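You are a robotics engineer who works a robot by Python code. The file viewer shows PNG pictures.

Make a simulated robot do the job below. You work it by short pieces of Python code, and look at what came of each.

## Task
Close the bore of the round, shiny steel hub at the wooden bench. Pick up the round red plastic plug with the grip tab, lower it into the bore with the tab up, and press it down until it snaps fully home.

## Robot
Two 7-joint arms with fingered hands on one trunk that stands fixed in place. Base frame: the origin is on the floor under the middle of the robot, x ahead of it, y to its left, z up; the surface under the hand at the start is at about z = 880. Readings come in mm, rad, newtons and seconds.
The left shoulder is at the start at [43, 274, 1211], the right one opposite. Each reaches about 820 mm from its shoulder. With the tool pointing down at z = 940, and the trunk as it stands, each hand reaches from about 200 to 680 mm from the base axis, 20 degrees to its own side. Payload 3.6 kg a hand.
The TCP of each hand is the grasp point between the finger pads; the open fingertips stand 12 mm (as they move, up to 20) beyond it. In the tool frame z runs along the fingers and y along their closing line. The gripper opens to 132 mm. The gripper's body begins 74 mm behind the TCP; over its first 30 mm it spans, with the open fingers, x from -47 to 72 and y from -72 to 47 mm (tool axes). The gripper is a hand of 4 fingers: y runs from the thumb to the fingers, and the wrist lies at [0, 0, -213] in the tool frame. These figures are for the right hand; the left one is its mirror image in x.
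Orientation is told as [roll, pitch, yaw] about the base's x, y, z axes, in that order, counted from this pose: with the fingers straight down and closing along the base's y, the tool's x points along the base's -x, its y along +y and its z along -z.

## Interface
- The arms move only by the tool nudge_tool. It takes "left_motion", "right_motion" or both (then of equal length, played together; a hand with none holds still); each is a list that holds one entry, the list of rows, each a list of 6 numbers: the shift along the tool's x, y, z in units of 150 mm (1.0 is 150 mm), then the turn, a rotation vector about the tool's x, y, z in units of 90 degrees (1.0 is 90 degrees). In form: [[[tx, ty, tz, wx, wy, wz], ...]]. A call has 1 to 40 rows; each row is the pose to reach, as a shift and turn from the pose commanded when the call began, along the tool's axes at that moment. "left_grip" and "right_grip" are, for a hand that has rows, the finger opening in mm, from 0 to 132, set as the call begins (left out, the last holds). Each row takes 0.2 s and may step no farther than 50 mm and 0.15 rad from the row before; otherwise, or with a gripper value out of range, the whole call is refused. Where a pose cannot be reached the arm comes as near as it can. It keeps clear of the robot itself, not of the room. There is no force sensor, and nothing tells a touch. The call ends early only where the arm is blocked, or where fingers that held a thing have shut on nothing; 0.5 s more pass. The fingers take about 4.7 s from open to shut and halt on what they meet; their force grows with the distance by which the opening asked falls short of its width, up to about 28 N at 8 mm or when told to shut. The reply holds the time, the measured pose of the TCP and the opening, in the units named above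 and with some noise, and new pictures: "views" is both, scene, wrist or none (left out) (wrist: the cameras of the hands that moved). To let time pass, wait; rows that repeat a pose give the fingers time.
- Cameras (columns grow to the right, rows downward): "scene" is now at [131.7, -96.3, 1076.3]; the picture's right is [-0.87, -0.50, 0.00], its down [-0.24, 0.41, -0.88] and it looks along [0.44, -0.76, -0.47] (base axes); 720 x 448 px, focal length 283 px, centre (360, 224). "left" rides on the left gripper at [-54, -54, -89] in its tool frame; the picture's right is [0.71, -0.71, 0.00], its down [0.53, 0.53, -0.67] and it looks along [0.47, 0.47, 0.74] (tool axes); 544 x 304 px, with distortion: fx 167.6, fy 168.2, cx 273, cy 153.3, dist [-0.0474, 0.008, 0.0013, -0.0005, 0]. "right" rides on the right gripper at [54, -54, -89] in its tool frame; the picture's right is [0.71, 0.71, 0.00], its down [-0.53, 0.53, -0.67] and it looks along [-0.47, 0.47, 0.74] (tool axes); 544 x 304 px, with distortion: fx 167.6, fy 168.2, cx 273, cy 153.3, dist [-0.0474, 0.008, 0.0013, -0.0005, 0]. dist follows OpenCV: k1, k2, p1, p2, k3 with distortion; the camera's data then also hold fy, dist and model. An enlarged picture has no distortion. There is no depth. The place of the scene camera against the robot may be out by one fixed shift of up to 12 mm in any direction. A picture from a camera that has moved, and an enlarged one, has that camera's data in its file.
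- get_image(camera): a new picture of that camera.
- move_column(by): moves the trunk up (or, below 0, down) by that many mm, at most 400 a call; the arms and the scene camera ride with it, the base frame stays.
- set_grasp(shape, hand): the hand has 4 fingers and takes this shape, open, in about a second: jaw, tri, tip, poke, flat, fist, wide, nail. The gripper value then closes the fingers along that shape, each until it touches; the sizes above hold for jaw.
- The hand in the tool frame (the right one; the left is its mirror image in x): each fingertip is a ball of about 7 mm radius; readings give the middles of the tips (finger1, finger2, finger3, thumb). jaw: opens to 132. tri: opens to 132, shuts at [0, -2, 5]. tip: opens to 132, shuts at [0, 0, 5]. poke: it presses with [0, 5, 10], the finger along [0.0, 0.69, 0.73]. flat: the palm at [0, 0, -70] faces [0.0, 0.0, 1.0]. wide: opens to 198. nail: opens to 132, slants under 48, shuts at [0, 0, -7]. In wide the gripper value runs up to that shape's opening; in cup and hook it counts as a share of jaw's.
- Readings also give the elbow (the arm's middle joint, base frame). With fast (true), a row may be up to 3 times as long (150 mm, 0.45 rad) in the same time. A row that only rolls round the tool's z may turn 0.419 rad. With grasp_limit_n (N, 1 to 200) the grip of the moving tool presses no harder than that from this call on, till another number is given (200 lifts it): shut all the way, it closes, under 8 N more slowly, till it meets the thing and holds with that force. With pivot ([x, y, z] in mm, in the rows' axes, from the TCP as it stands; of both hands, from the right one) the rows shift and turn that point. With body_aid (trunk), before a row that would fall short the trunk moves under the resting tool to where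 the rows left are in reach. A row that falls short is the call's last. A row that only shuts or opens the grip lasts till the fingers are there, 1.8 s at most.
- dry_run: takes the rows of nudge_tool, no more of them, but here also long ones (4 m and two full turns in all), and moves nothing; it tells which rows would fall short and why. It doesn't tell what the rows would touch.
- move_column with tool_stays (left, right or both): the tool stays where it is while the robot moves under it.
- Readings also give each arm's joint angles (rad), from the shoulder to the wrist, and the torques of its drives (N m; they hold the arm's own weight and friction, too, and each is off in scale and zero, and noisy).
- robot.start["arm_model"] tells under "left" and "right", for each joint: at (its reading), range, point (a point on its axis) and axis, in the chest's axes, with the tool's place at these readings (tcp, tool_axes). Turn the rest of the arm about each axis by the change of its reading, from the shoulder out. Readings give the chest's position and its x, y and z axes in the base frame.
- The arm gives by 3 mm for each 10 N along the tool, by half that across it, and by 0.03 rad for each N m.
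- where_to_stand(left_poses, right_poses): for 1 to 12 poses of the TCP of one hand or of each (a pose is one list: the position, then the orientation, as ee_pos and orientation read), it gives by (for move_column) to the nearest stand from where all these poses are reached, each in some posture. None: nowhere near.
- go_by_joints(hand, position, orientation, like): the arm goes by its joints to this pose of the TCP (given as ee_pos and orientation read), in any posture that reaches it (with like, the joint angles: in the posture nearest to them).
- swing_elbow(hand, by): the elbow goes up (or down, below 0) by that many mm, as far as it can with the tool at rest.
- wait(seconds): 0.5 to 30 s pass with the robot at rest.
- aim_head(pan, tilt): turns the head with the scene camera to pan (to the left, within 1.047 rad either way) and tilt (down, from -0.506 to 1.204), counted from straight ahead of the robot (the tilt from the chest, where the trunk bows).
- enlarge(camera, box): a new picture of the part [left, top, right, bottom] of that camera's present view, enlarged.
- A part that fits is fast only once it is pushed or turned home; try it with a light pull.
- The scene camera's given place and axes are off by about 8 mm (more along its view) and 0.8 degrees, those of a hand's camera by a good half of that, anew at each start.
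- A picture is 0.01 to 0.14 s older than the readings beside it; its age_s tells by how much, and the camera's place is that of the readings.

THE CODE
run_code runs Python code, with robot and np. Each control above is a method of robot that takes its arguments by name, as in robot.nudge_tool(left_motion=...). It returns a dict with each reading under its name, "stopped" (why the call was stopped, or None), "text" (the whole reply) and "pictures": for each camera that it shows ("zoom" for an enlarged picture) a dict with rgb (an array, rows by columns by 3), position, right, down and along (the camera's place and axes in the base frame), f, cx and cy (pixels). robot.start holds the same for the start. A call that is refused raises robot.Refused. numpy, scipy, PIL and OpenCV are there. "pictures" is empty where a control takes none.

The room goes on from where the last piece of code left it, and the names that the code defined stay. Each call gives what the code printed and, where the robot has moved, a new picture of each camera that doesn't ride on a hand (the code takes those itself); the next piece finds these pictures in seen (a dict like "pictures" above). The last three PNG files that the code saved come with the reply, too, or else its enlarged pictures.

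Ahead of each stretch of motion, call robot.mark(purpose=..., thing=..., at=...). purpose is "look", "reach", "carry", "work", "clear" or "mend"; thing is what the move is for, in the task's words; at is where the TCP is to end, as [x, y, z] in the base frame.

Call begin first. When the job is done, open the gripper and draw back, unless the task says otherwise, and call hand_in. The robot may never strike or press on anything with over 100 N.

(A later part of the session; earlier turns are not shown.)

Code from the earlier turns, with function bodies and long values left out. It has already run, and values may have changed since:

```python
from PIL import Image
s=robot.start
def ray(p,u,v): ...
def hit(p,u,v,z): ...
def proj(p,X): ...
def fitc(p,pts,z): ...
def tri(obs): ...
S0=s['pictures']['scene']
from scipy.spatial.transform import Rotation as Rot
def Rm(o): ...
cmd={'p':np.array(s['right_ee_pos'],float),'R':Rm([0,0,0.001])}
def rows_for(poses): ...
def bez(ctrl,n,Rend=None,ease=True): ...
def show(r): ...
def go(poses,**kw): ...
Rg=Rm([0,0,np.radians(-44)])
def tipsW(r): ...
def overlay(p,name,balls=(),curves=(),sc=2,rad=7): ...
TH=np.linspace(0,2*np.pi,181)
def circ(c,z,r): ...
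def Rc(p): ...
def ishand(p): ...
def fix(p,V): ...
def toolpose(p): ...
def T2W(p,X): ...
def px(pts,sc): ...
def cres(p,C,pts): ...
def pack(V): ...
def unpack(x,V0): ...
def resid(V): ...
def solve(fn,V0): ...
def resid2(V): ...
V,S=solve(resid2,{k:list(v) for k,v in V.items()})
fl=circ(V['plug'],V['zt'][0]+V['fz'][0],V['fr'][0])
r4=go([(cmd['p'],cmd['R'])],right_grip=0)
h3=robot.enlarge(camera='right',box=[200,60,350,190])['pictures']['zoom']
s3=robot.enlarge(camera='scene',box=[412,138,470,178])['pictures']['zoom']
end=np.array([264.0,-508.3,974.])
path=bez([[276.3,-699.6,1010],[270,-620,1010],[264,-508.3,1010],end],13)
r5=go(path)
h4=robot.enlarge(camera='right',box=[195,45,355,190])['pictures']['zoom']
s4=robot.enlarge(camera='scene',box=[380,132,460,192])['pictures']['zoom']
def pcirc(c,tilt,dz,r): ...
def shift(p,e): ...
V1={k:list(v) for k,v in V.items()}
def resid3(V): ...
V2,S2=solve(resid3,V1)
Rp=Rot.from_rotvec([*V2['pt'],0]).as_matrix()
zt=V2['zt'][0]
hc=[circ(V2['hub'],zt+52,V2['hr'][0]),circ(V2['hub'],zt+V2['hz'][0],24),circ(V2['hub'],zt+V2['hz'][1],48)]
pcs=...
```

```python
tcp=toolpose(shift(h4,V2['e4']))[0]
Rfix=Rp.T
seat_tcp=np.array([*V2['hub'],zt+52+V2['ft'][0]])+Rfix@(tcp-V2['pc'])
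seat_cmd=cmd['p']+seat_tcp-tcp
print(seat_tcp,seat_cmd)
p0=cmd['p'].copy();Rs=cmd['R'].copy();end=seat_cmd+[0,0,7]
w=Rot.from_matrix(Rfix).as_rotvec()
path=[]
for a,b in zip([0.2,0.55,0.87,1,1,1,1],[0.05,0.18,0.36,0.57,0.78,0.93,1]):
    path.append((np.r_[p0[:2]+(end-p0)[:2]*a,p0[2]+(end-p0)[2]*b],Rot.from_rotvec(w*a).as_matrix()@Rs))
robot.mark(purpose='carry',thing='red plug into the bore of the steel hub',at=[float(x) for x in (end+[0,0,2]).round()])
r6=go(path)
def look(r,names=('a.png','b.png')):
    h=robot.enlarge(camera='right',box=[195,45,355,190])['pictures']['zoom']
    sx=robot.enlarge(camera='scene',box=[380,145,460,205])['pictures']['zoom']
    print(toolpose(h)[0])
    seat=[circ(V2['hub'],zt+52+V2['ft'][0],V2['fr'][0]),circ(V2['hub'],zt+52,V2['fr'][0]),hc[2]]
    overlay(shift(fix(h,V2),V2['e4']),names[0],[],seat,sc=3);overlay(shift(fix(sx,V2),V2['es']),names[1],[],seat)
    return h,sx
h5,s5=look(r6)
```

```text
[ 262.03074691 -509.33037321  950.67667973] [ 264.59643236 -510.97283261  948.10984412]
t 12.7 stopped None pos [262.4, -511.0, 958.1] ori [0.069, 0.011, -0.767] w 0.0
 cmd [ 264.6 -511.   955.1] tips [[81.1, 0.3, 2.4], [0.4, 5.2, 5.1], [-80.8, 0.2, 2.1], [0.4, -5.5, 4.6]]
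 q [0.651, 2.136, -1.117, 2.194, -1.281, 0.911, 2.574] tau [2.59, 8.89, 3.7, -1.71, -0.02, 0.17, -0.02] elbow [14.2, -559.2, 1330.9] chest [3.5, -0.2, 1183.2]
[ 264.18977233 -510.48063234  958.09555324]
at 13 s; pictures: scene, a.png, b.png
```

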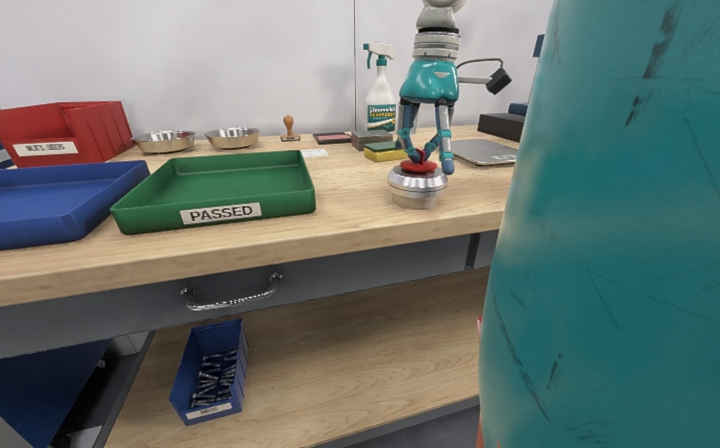

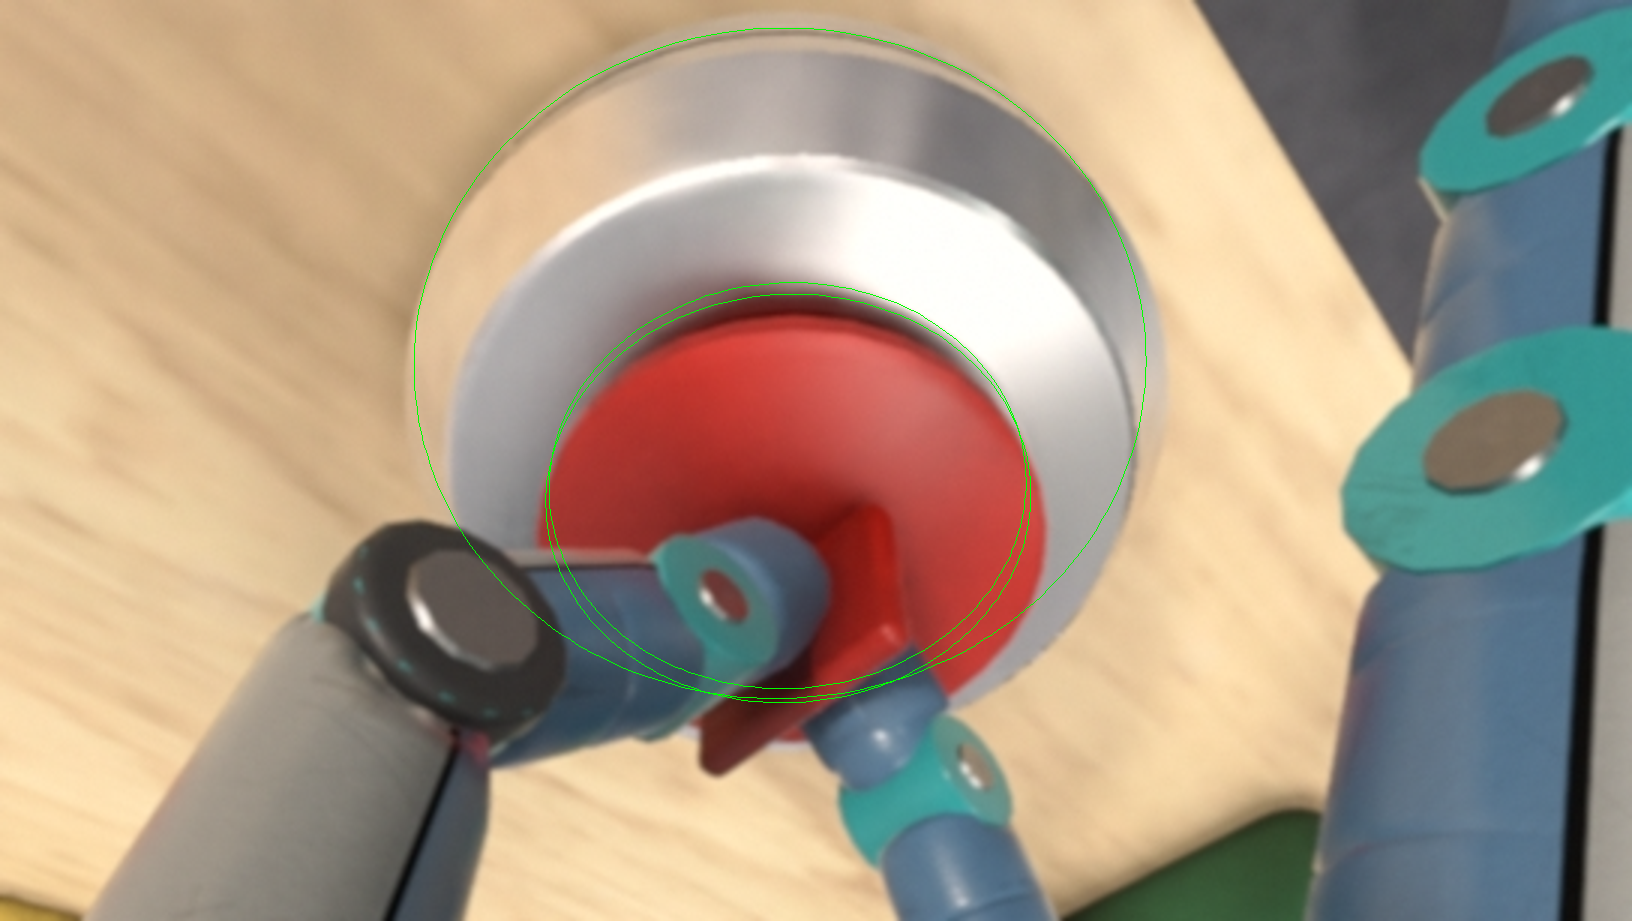

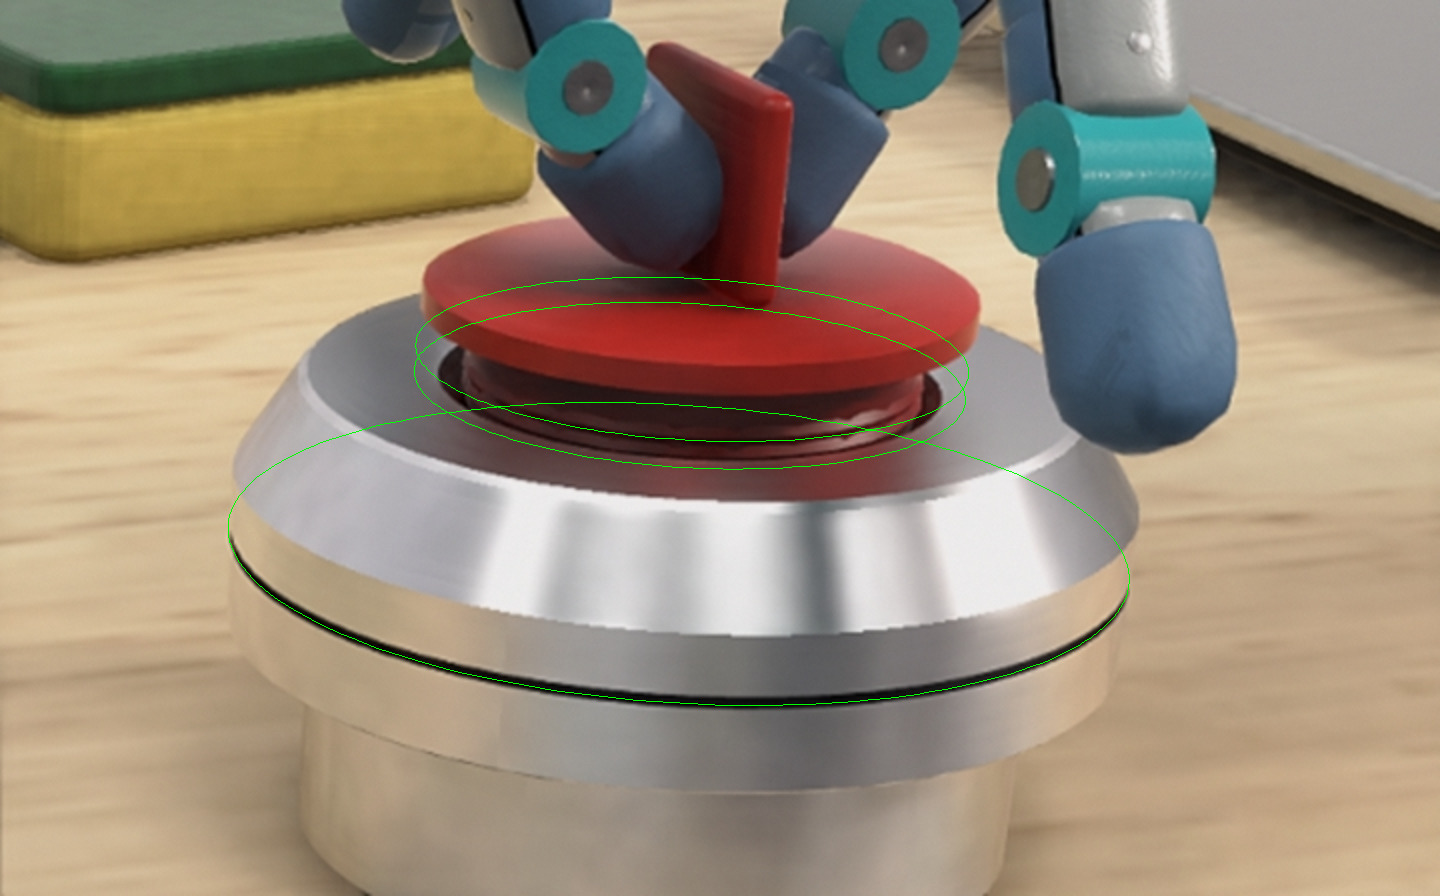

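```python
robot.mark(purpose='work',thing='press the red plug home in the bore',at=[264,-511,949])
r7=go(bez([seat_cmd+[0,0,-11]],7))
h6,s6=look(r7)
```

```text
t 14.4 stopped None pos [263.2, -511.3, 949.1] ori [0.069, 0.004, -0.766] w 0.8
 cmd [ 264.6 -511.   937.1] tips [[81.1, 0.3, 2.4], [-0.3, 5.0, 3.5], [-80.8, 0.2, 2.1], [0.4, -5.5, 4.6]]
 q [0.634, 2.115, -1.122, 2.19, -1.314, 0.89, 2.592] tau [-0.32, 3.31, 0.75, -0.45, -0.23, -0.52, 0.06] elbow [20.3, -560.6, 1325.2] chest [4.0, 1.4, 1184.0]
[ 263.0145884  -511.4666564   948.56093402]
at 14 s; pictures: scene, a.png, b.png
```

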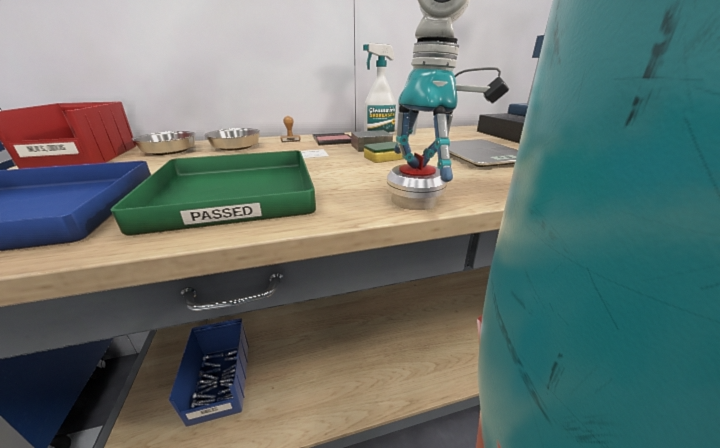

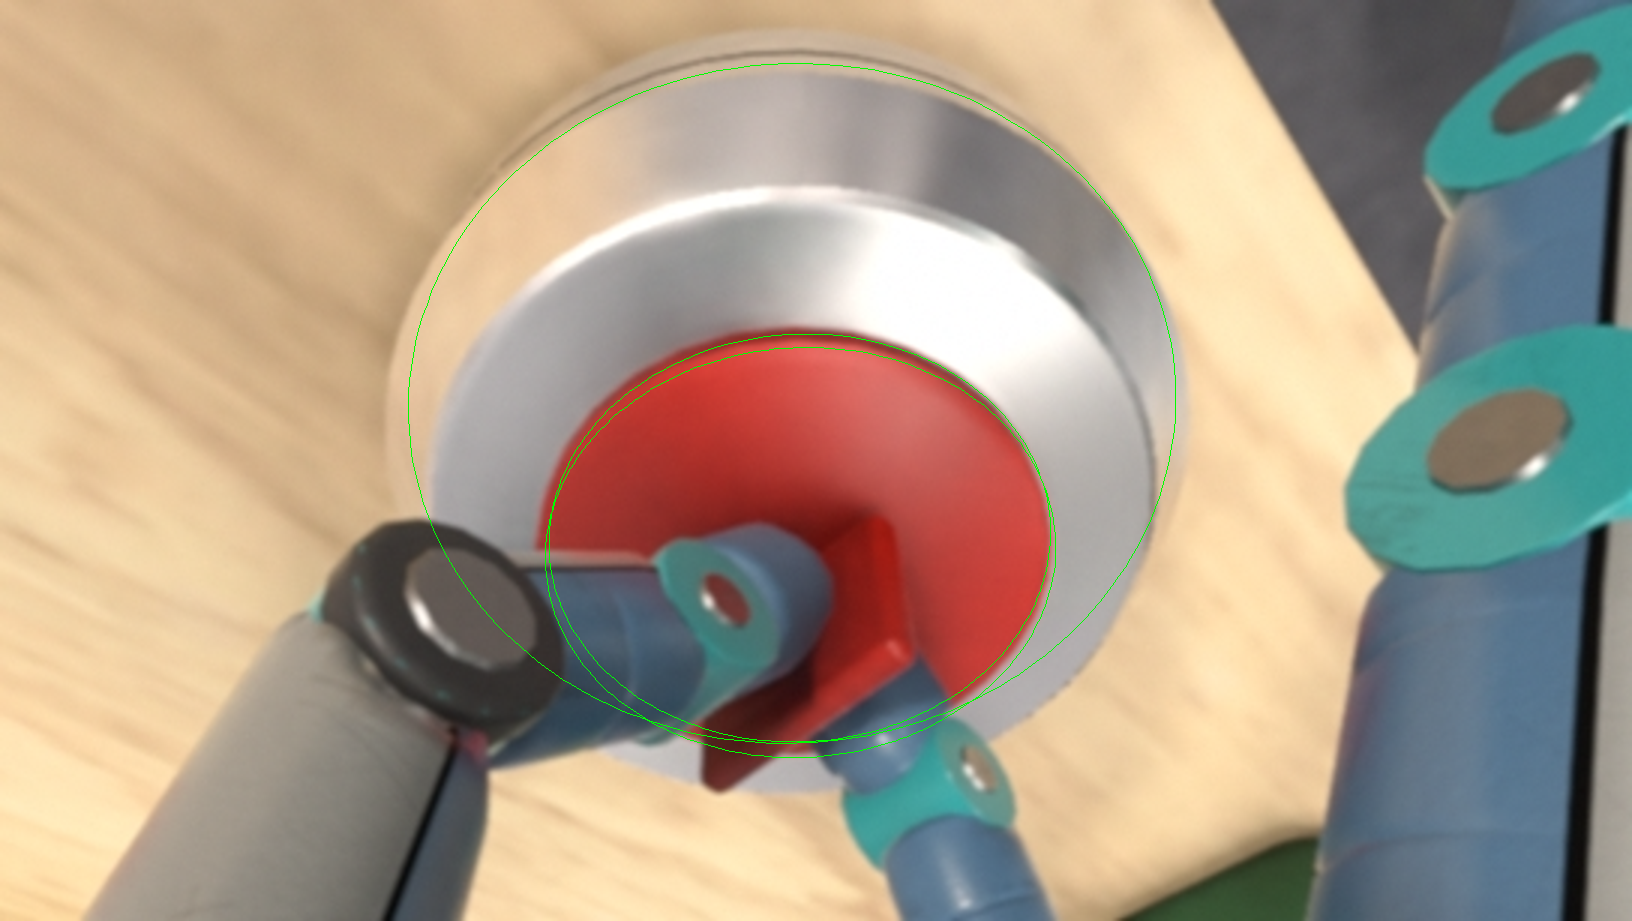

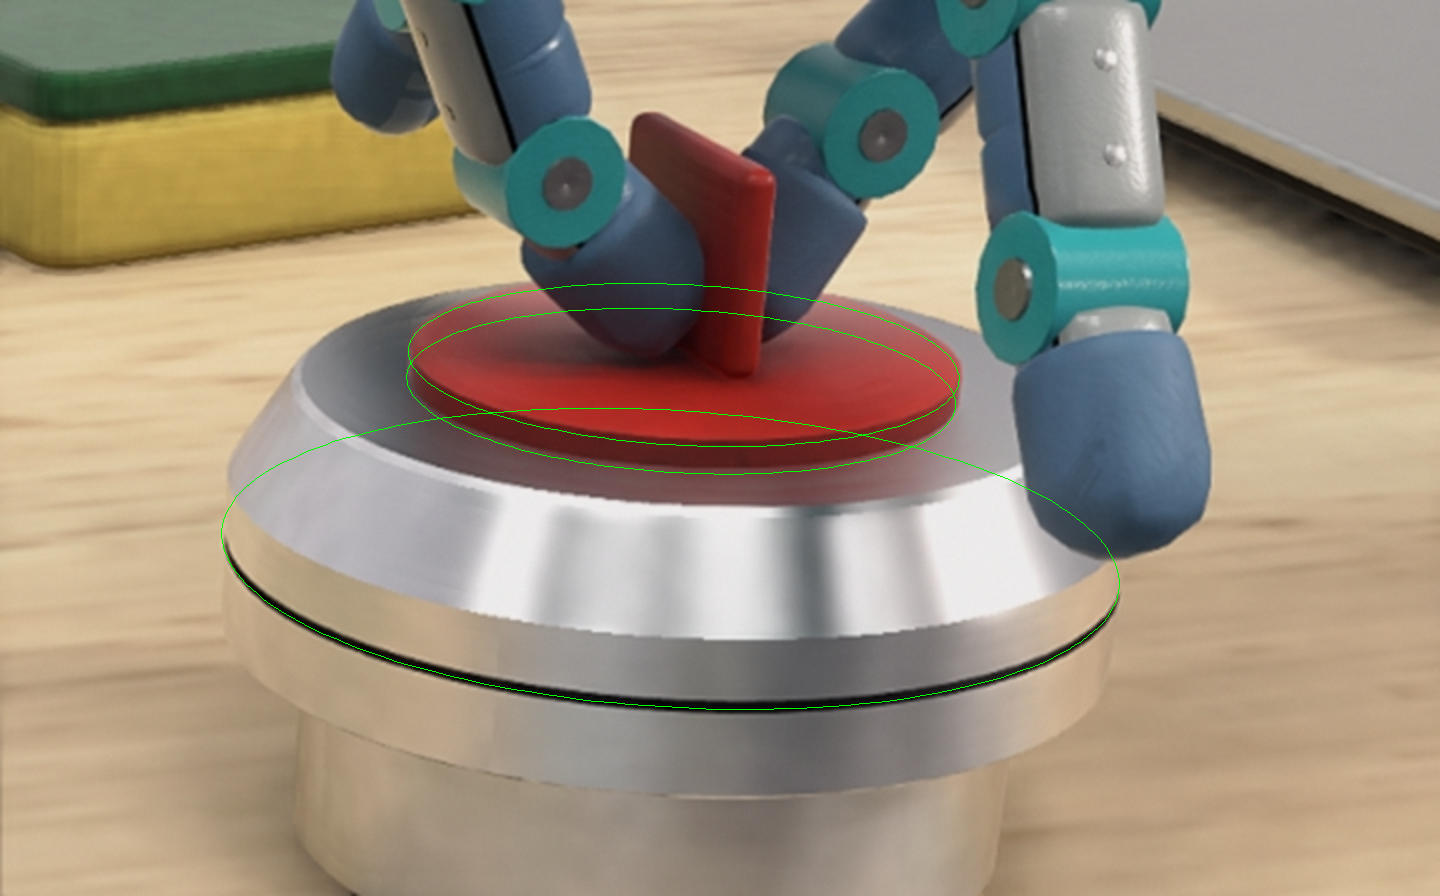

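```python
AM=s['arm_model']['right']
def jac(r):
    q=np.array(r['right_joint angles'])-AM['at'];P=np.array(AM['point'],float);A=np.array(AM['axis'],float);T=np.array(AM['tcp'],float)
    for i in range(7):
        R=Rot.from_rotvec(A[i]*q[i]).as_matrix()
        P[i+1:]=P[i]+(P[i+1:]-P[i])@R.T;A[i+1:]=A[i+1:]@R.T;T=P[i]+R@(T-P[i])
    C=np.array(r['chest axes']).T
    return C@np.cross(A,(T-P)/1000).T
def force(r,r0):
    return -np.linalg.lstsq(jac(r).T,np.array(r['right_joint torques'])-r0['right_joint torques'],rcond=None)[0]
print(jac(r7).round(3));print(force(r7,r6),force(r7,r5),force(r6,r5))
def seatview(names=('a.png','b.png')):
    a=robot.enlarge(camera='scene',box=[396,158,440,184])['pictures']['zoom']
    b=robot.enlarge(camera='right',box=[225,80,320,130])['pictures']['zoom']
    overlay(a,names[0]);overlay(b,names[1],sc=3);return a,b
sv1=seatview()
```

```text
[[ 0.312 -0.086  0.317 -0.174 -0.042 -0.206  0.   ]
 [ 0.073 -0.32   0.077  0.379  0.16  -0.053  0.   ]
 [ 0.228  0.229  0.23  -0.064  0.006 -0.012  0.   ]]
[-4.56050712 -1.93491383 19.81894365] [-4.07704419 -1.07073042 21.18674773] [0.48448109 0.88367272 1.38015505]
at 14 s; pictures: a.png, b.png
```

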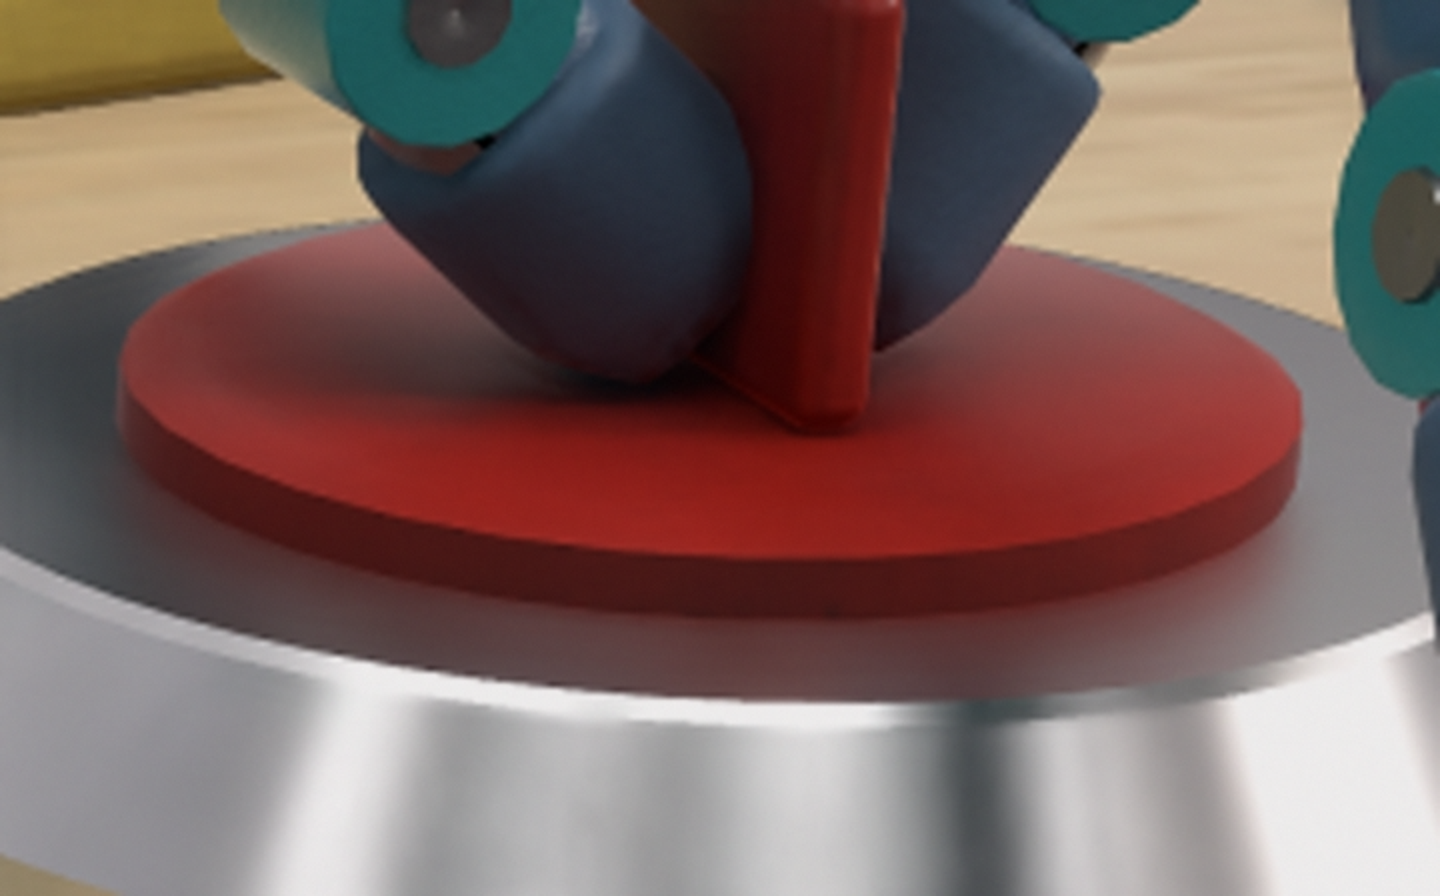

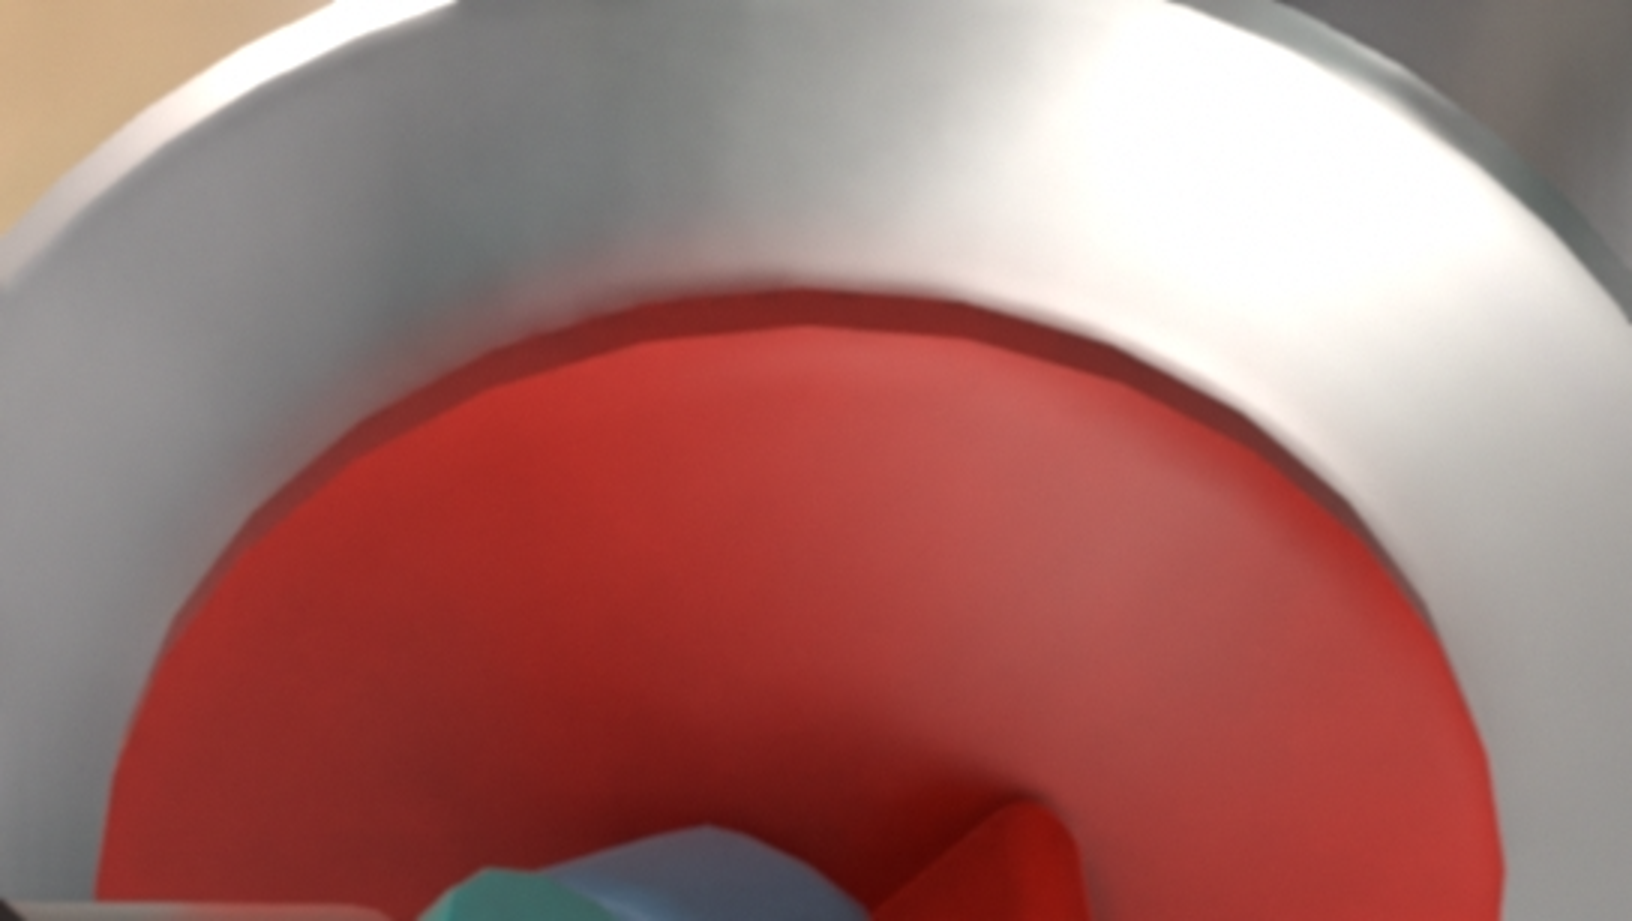

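```python
r8=go(bez([seat_cmd+[-0.5,-0.2,-20]],4))
print(force(r8,r6))
h7,s7=look(r8,('c.png','c.png'))
sv2=seatview()
```

```text
t 15.4 stopped None pos [261.1, -511.0, 947.2] ori [0.069, -0.003, -0.767] w 3.0
 cmd [ 264.1 -511.2  928.1] tips [[81.1, 0.3, 2.4], [0.8, 6.0, 4.1], [-80.8, 0.2, 2.1], [-0.2, -4.0, 2.8]]
 q [0.627, 2.112, -1.124, 2.189, -1.323, 0.876, 2.594] tau [-3.73, 0.59, -2.96, 0.44, -0.27, -0.66, -0.02] elbow [20.3, -560.6, 1325.2] chest [1.6, 2.2, 1183.8]
[-3.81364413 -1.33012746 33.56302735]
[ 263.34602323 -509.66880216  948.06597014]
at 15 s; pictures: scene, c.png, a.png, b.png
```

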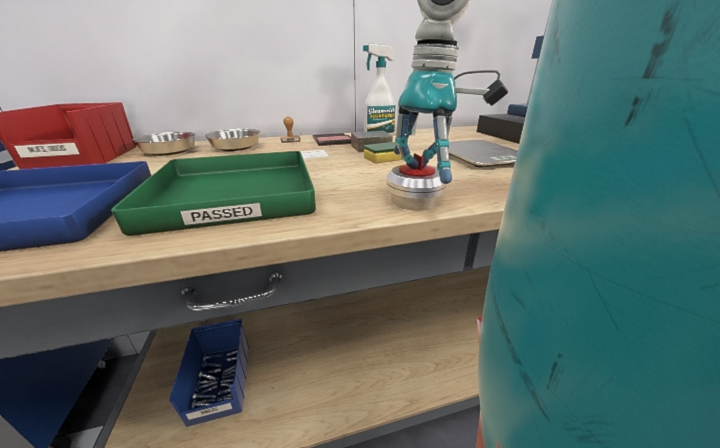

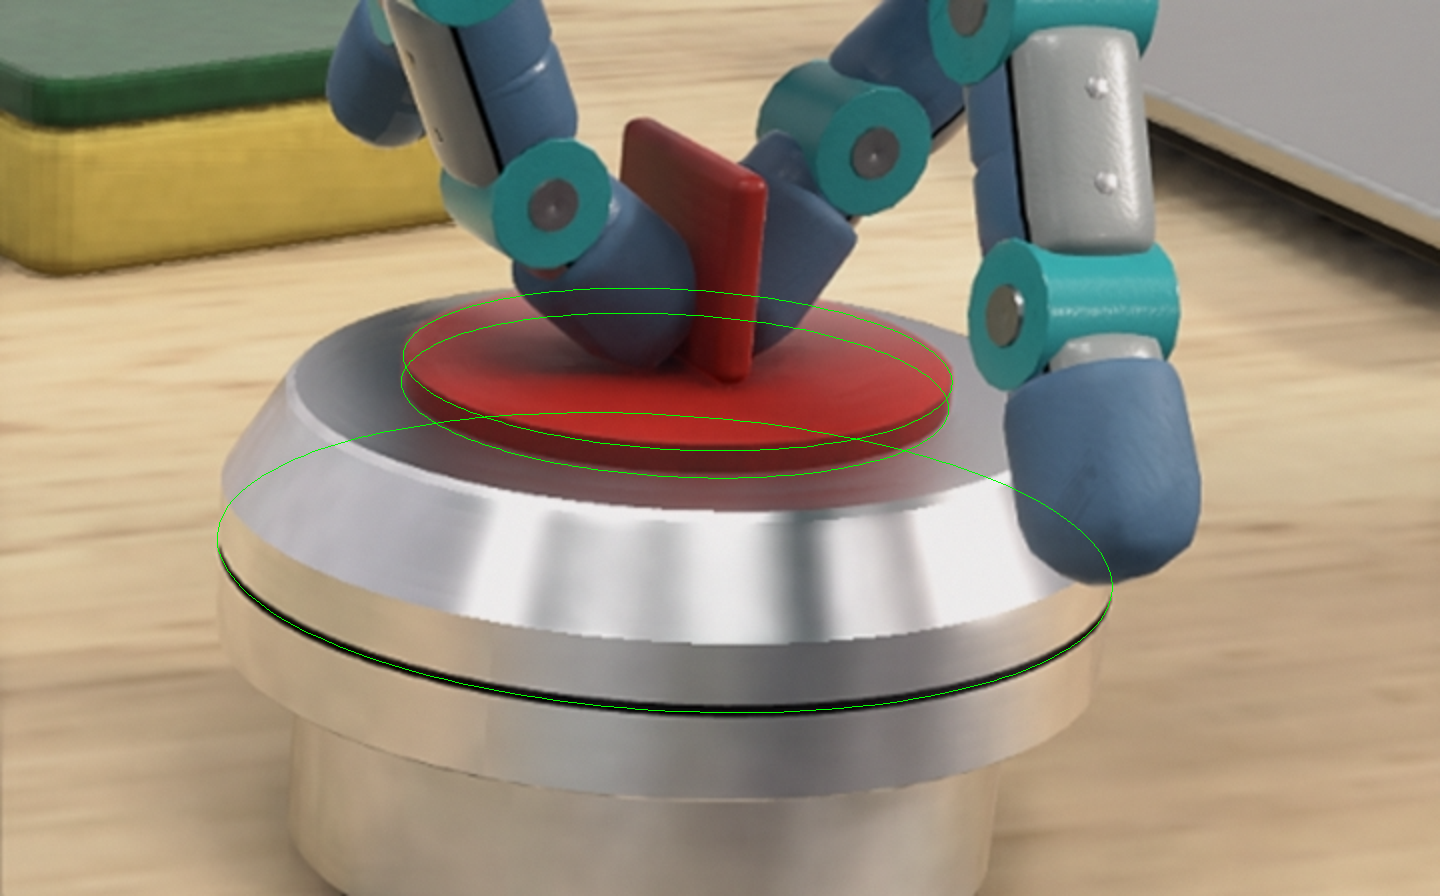

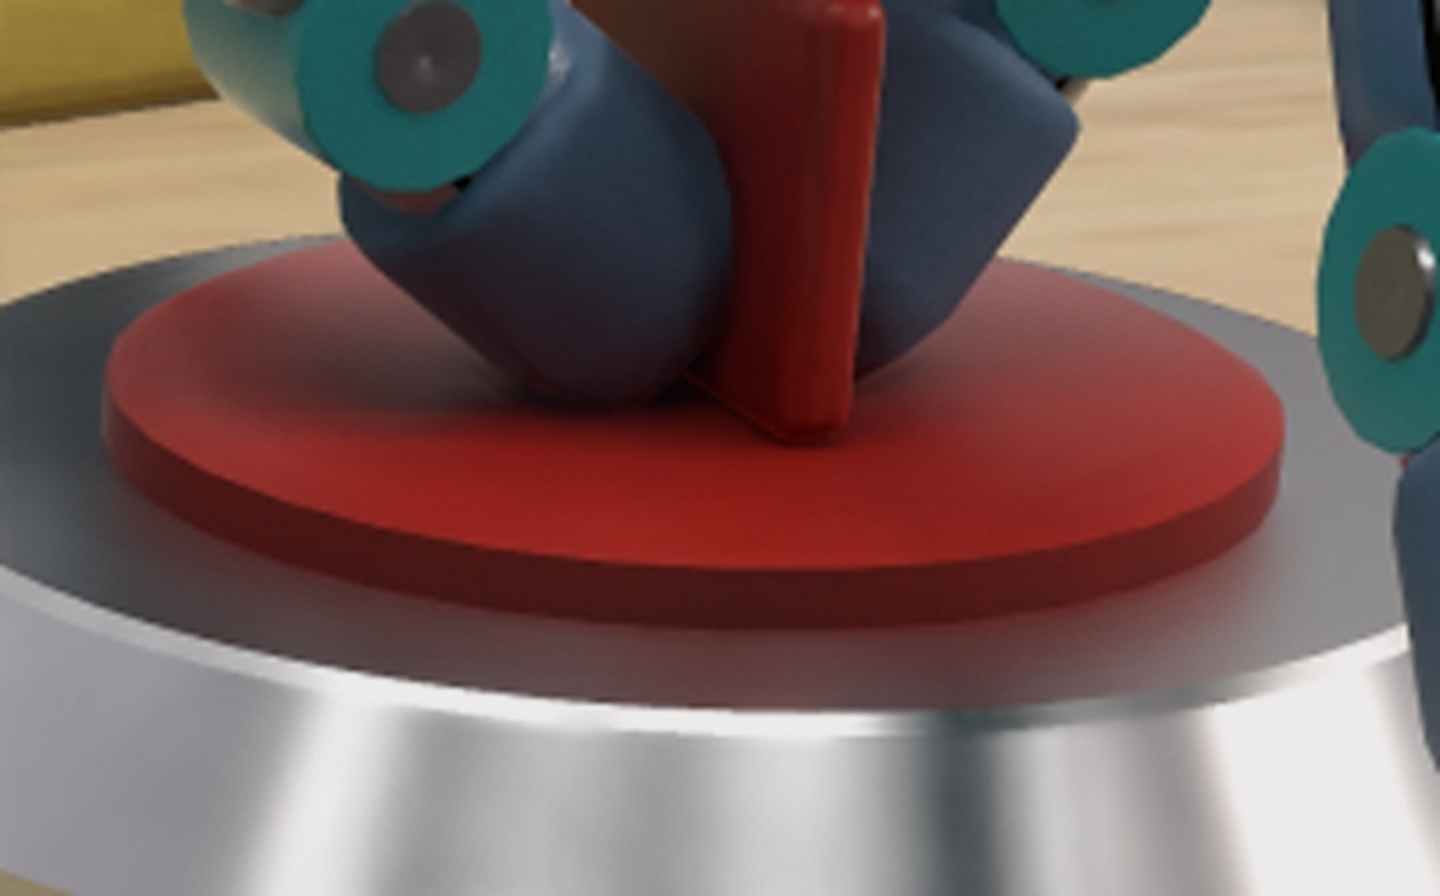

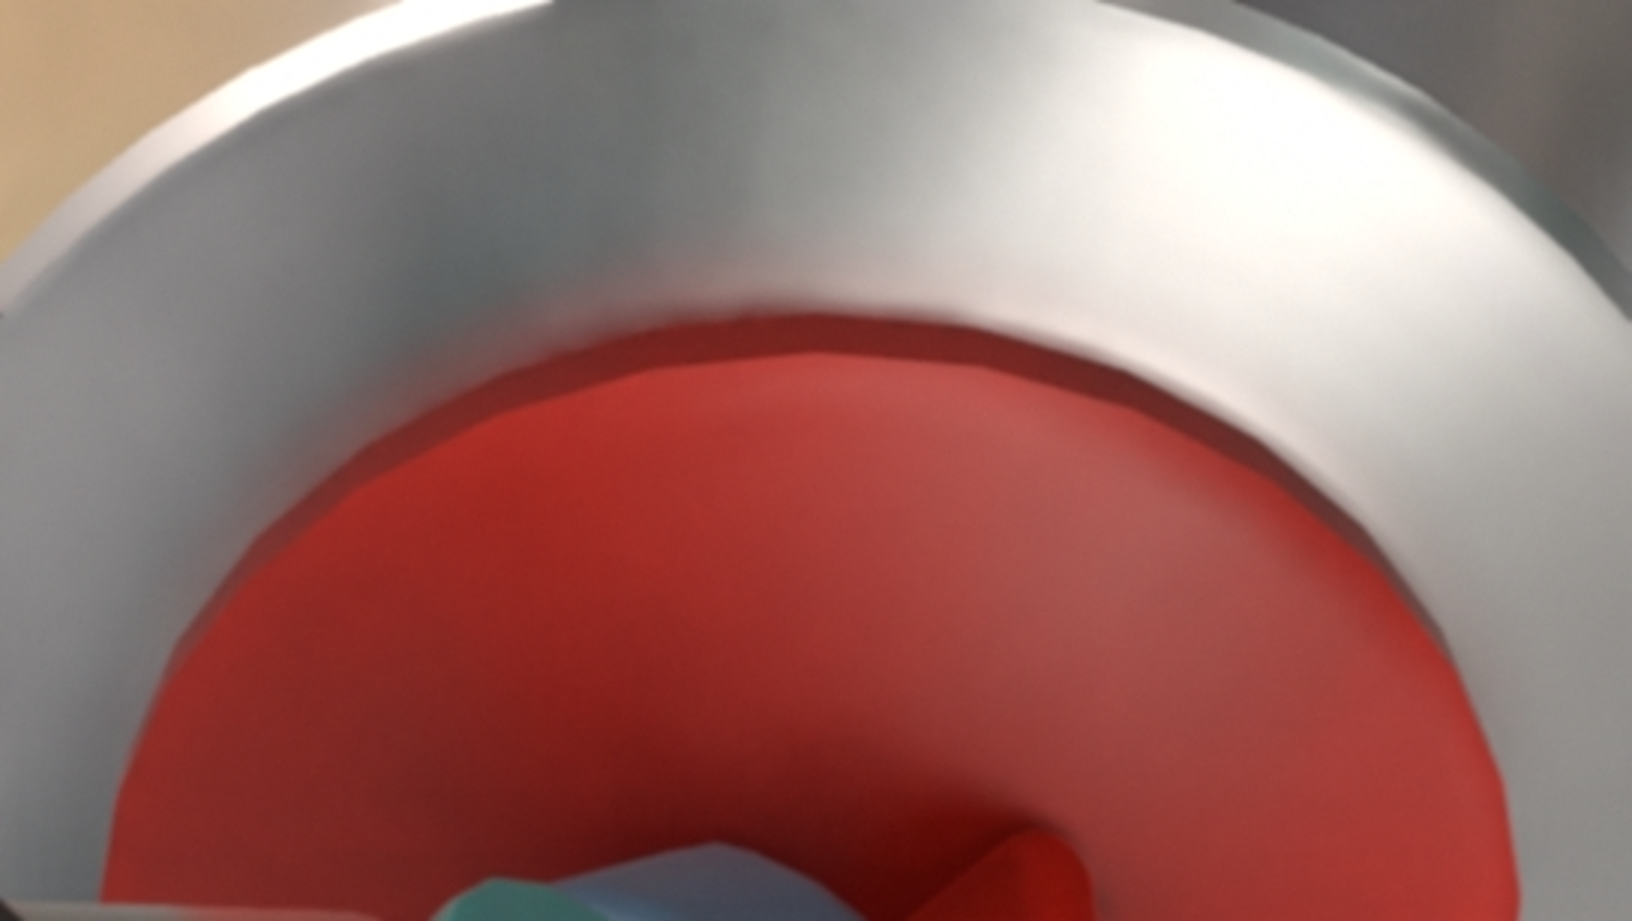

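```python
robot.mark(purpose='work',thing='light pull on the tab to check that the red plug holds',at=[264,-511,952])
r9=go(bez([seat_cmd+[-0.3,-0.1,2.5]],6))
print(force(r9,r6),force(r9,r5))
h8,s8=look(r9,('c.png','c.png'))
sv3=seatview()
```

```text
t 16.9 stopped None pos [262.4, -512.7, 951.2] ori [0.066, 0.014, -0.766] w 2.4
 cmd [ 264.3 -511.1  950.6] tips [[81.1, 0.3, 2.4], [0.8, 6.0, 4.1], [-80.8, 0.2, 2.1], [0.0, -5.0, 3.7]]
 q [0.632, 2.122, -1.114, 2.192, -1.297, 0.901, 2.585] tau [5.43, 11.39, 6.26, -2.1, 0.07, -0.18, -0.02] elbow [19.4, -561.8, 1324.7] chest [4.8, -0.4, 1183.2]
[ -0.06664231  -0.71196542 -11.68853762] [  0.4260572   0.1582553 -10.3162221]
[ 263.77282544 -511.07254979  951.38940741]
at 17 s; pictures: scene, c.png, a.png, b.png
```

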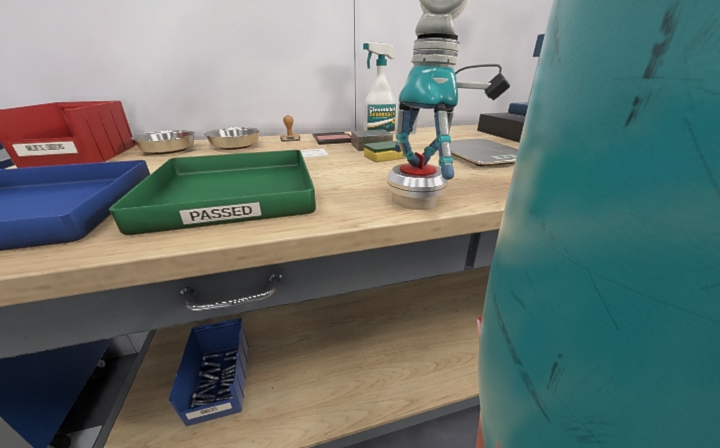

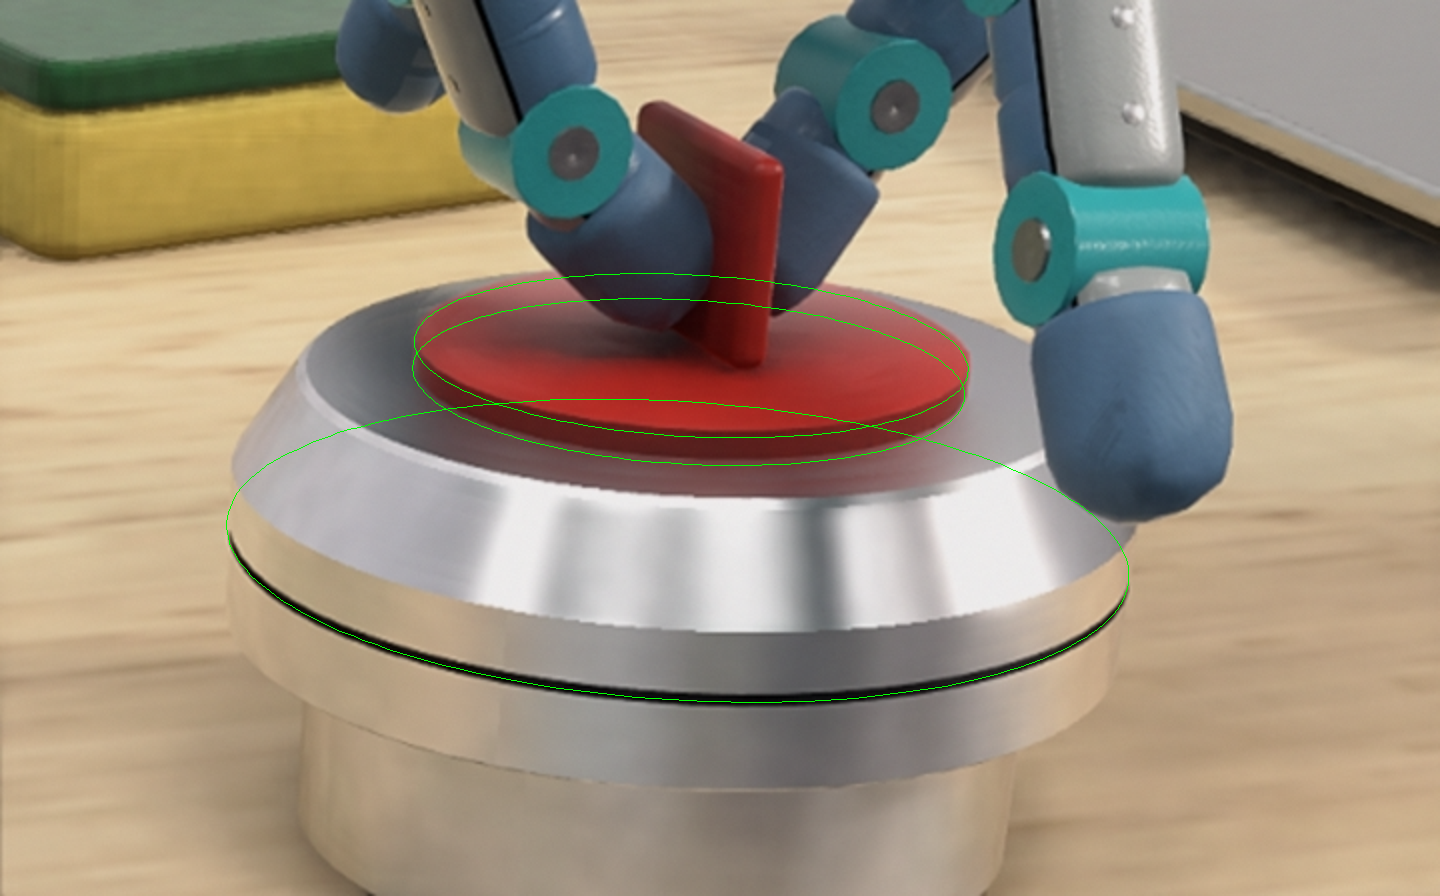

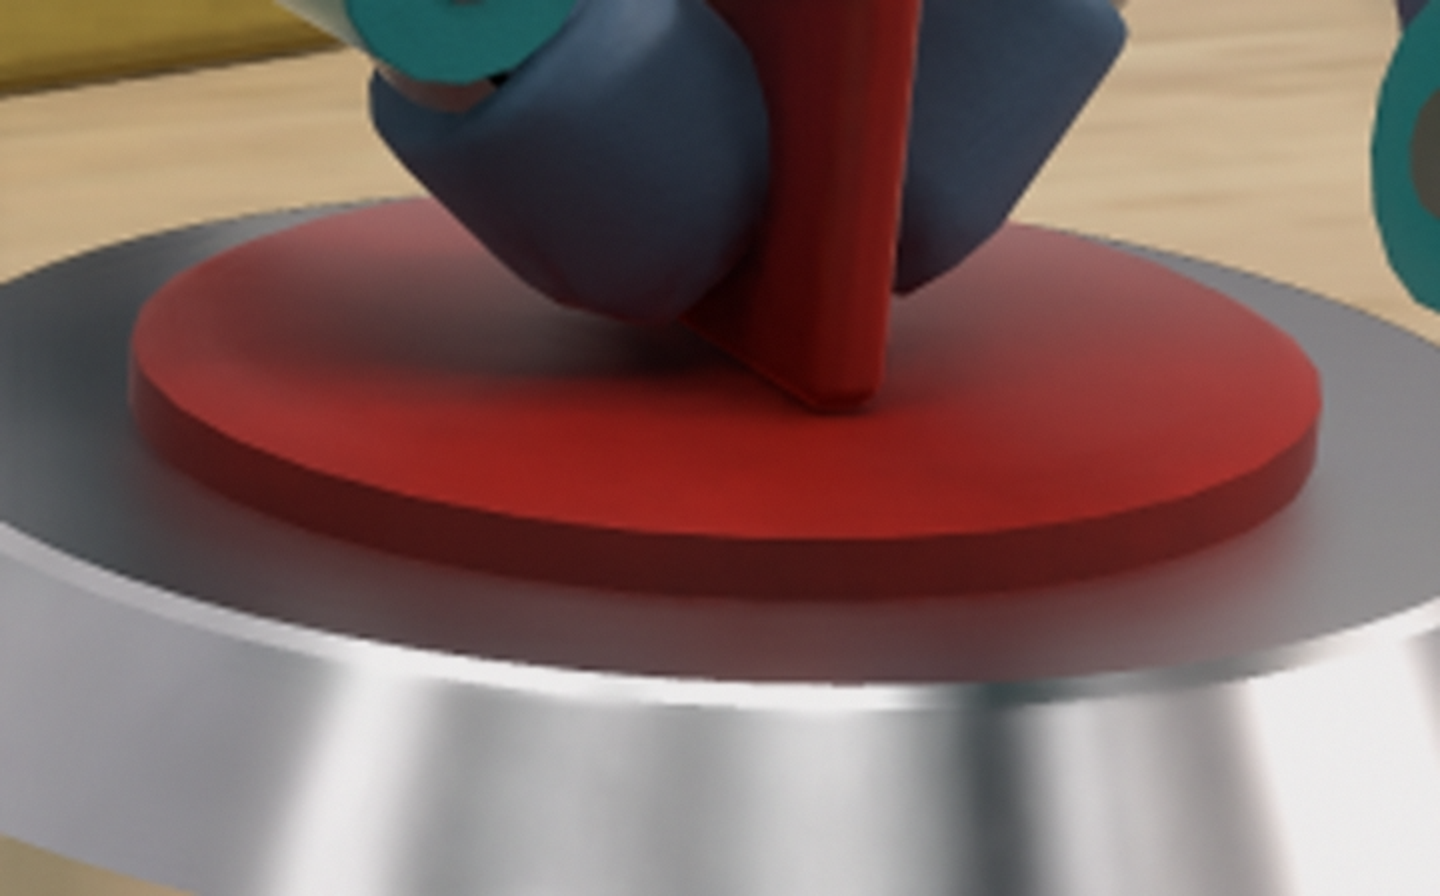

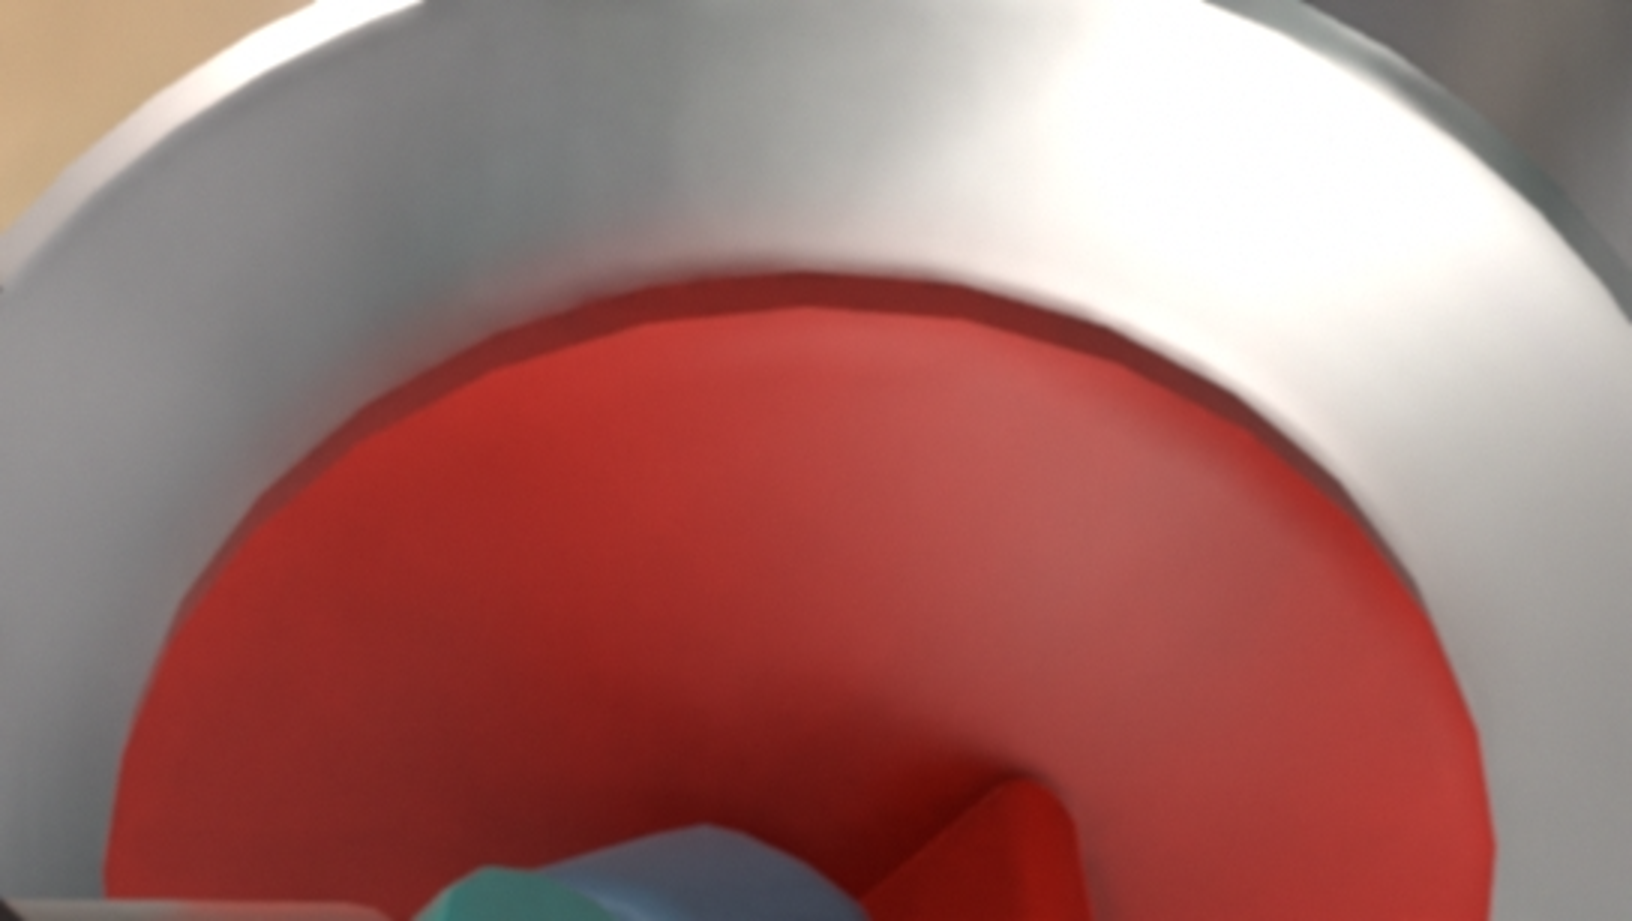

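```python
end=np.array([268,-500,1080.])
robot.mark(purpose='clear',thing='red plug, now home in the hub',at=[268,-500,1080])
path=[(cmd['p'].copy(),cmd['R'])]*3+bez([cmd['p']+[0,0,90],end],8,Rg)
r10=go(path,right_grip=45,views='both')
a=robot.enlarge(camera='scene',box=[380,145,460,212])['pictures']['zoom']
b=robot.enlarge(camera='right',box=[205,30,325,140])['pictures']['zoom']
overlay(shift(fix(a,V2),V2['es']),'a.png',[],[hc[2]]);overlay(b,'b.png',sc=2)
Image.fromarray(np.vstack([S0['rgb'][:260],r10['pictures']['scene']['rgb'][:260]])).resize((1440,1040),Image.LANCZOS).save('c.png')
```

```text
t 20.7 stopped None pos [267.5, -499.7, 1082.0] ori [0.003, 0.0, -0.768] w 44.3
 cmd [ 268. -500. 1080.] tips [[92.3, 0.4, -6.1], [0.1, 28.8, 5.6], [-95.9, -0.2, -9.1], [-0.3, -29.7, 5.4]]
 q [0.817, 2.25, -0.867, 2.164, -1.072, 1.318, 2.574] tau [2.63, 6.99, 4.29, -2.61, 0.0, -0.04, 0.0] elbow [-12.6, -543.0, 1354.5] chest [3.9, -0.3, 1183.4]
at 21 s; pictures: scene, a.png, b.png, c.png
```

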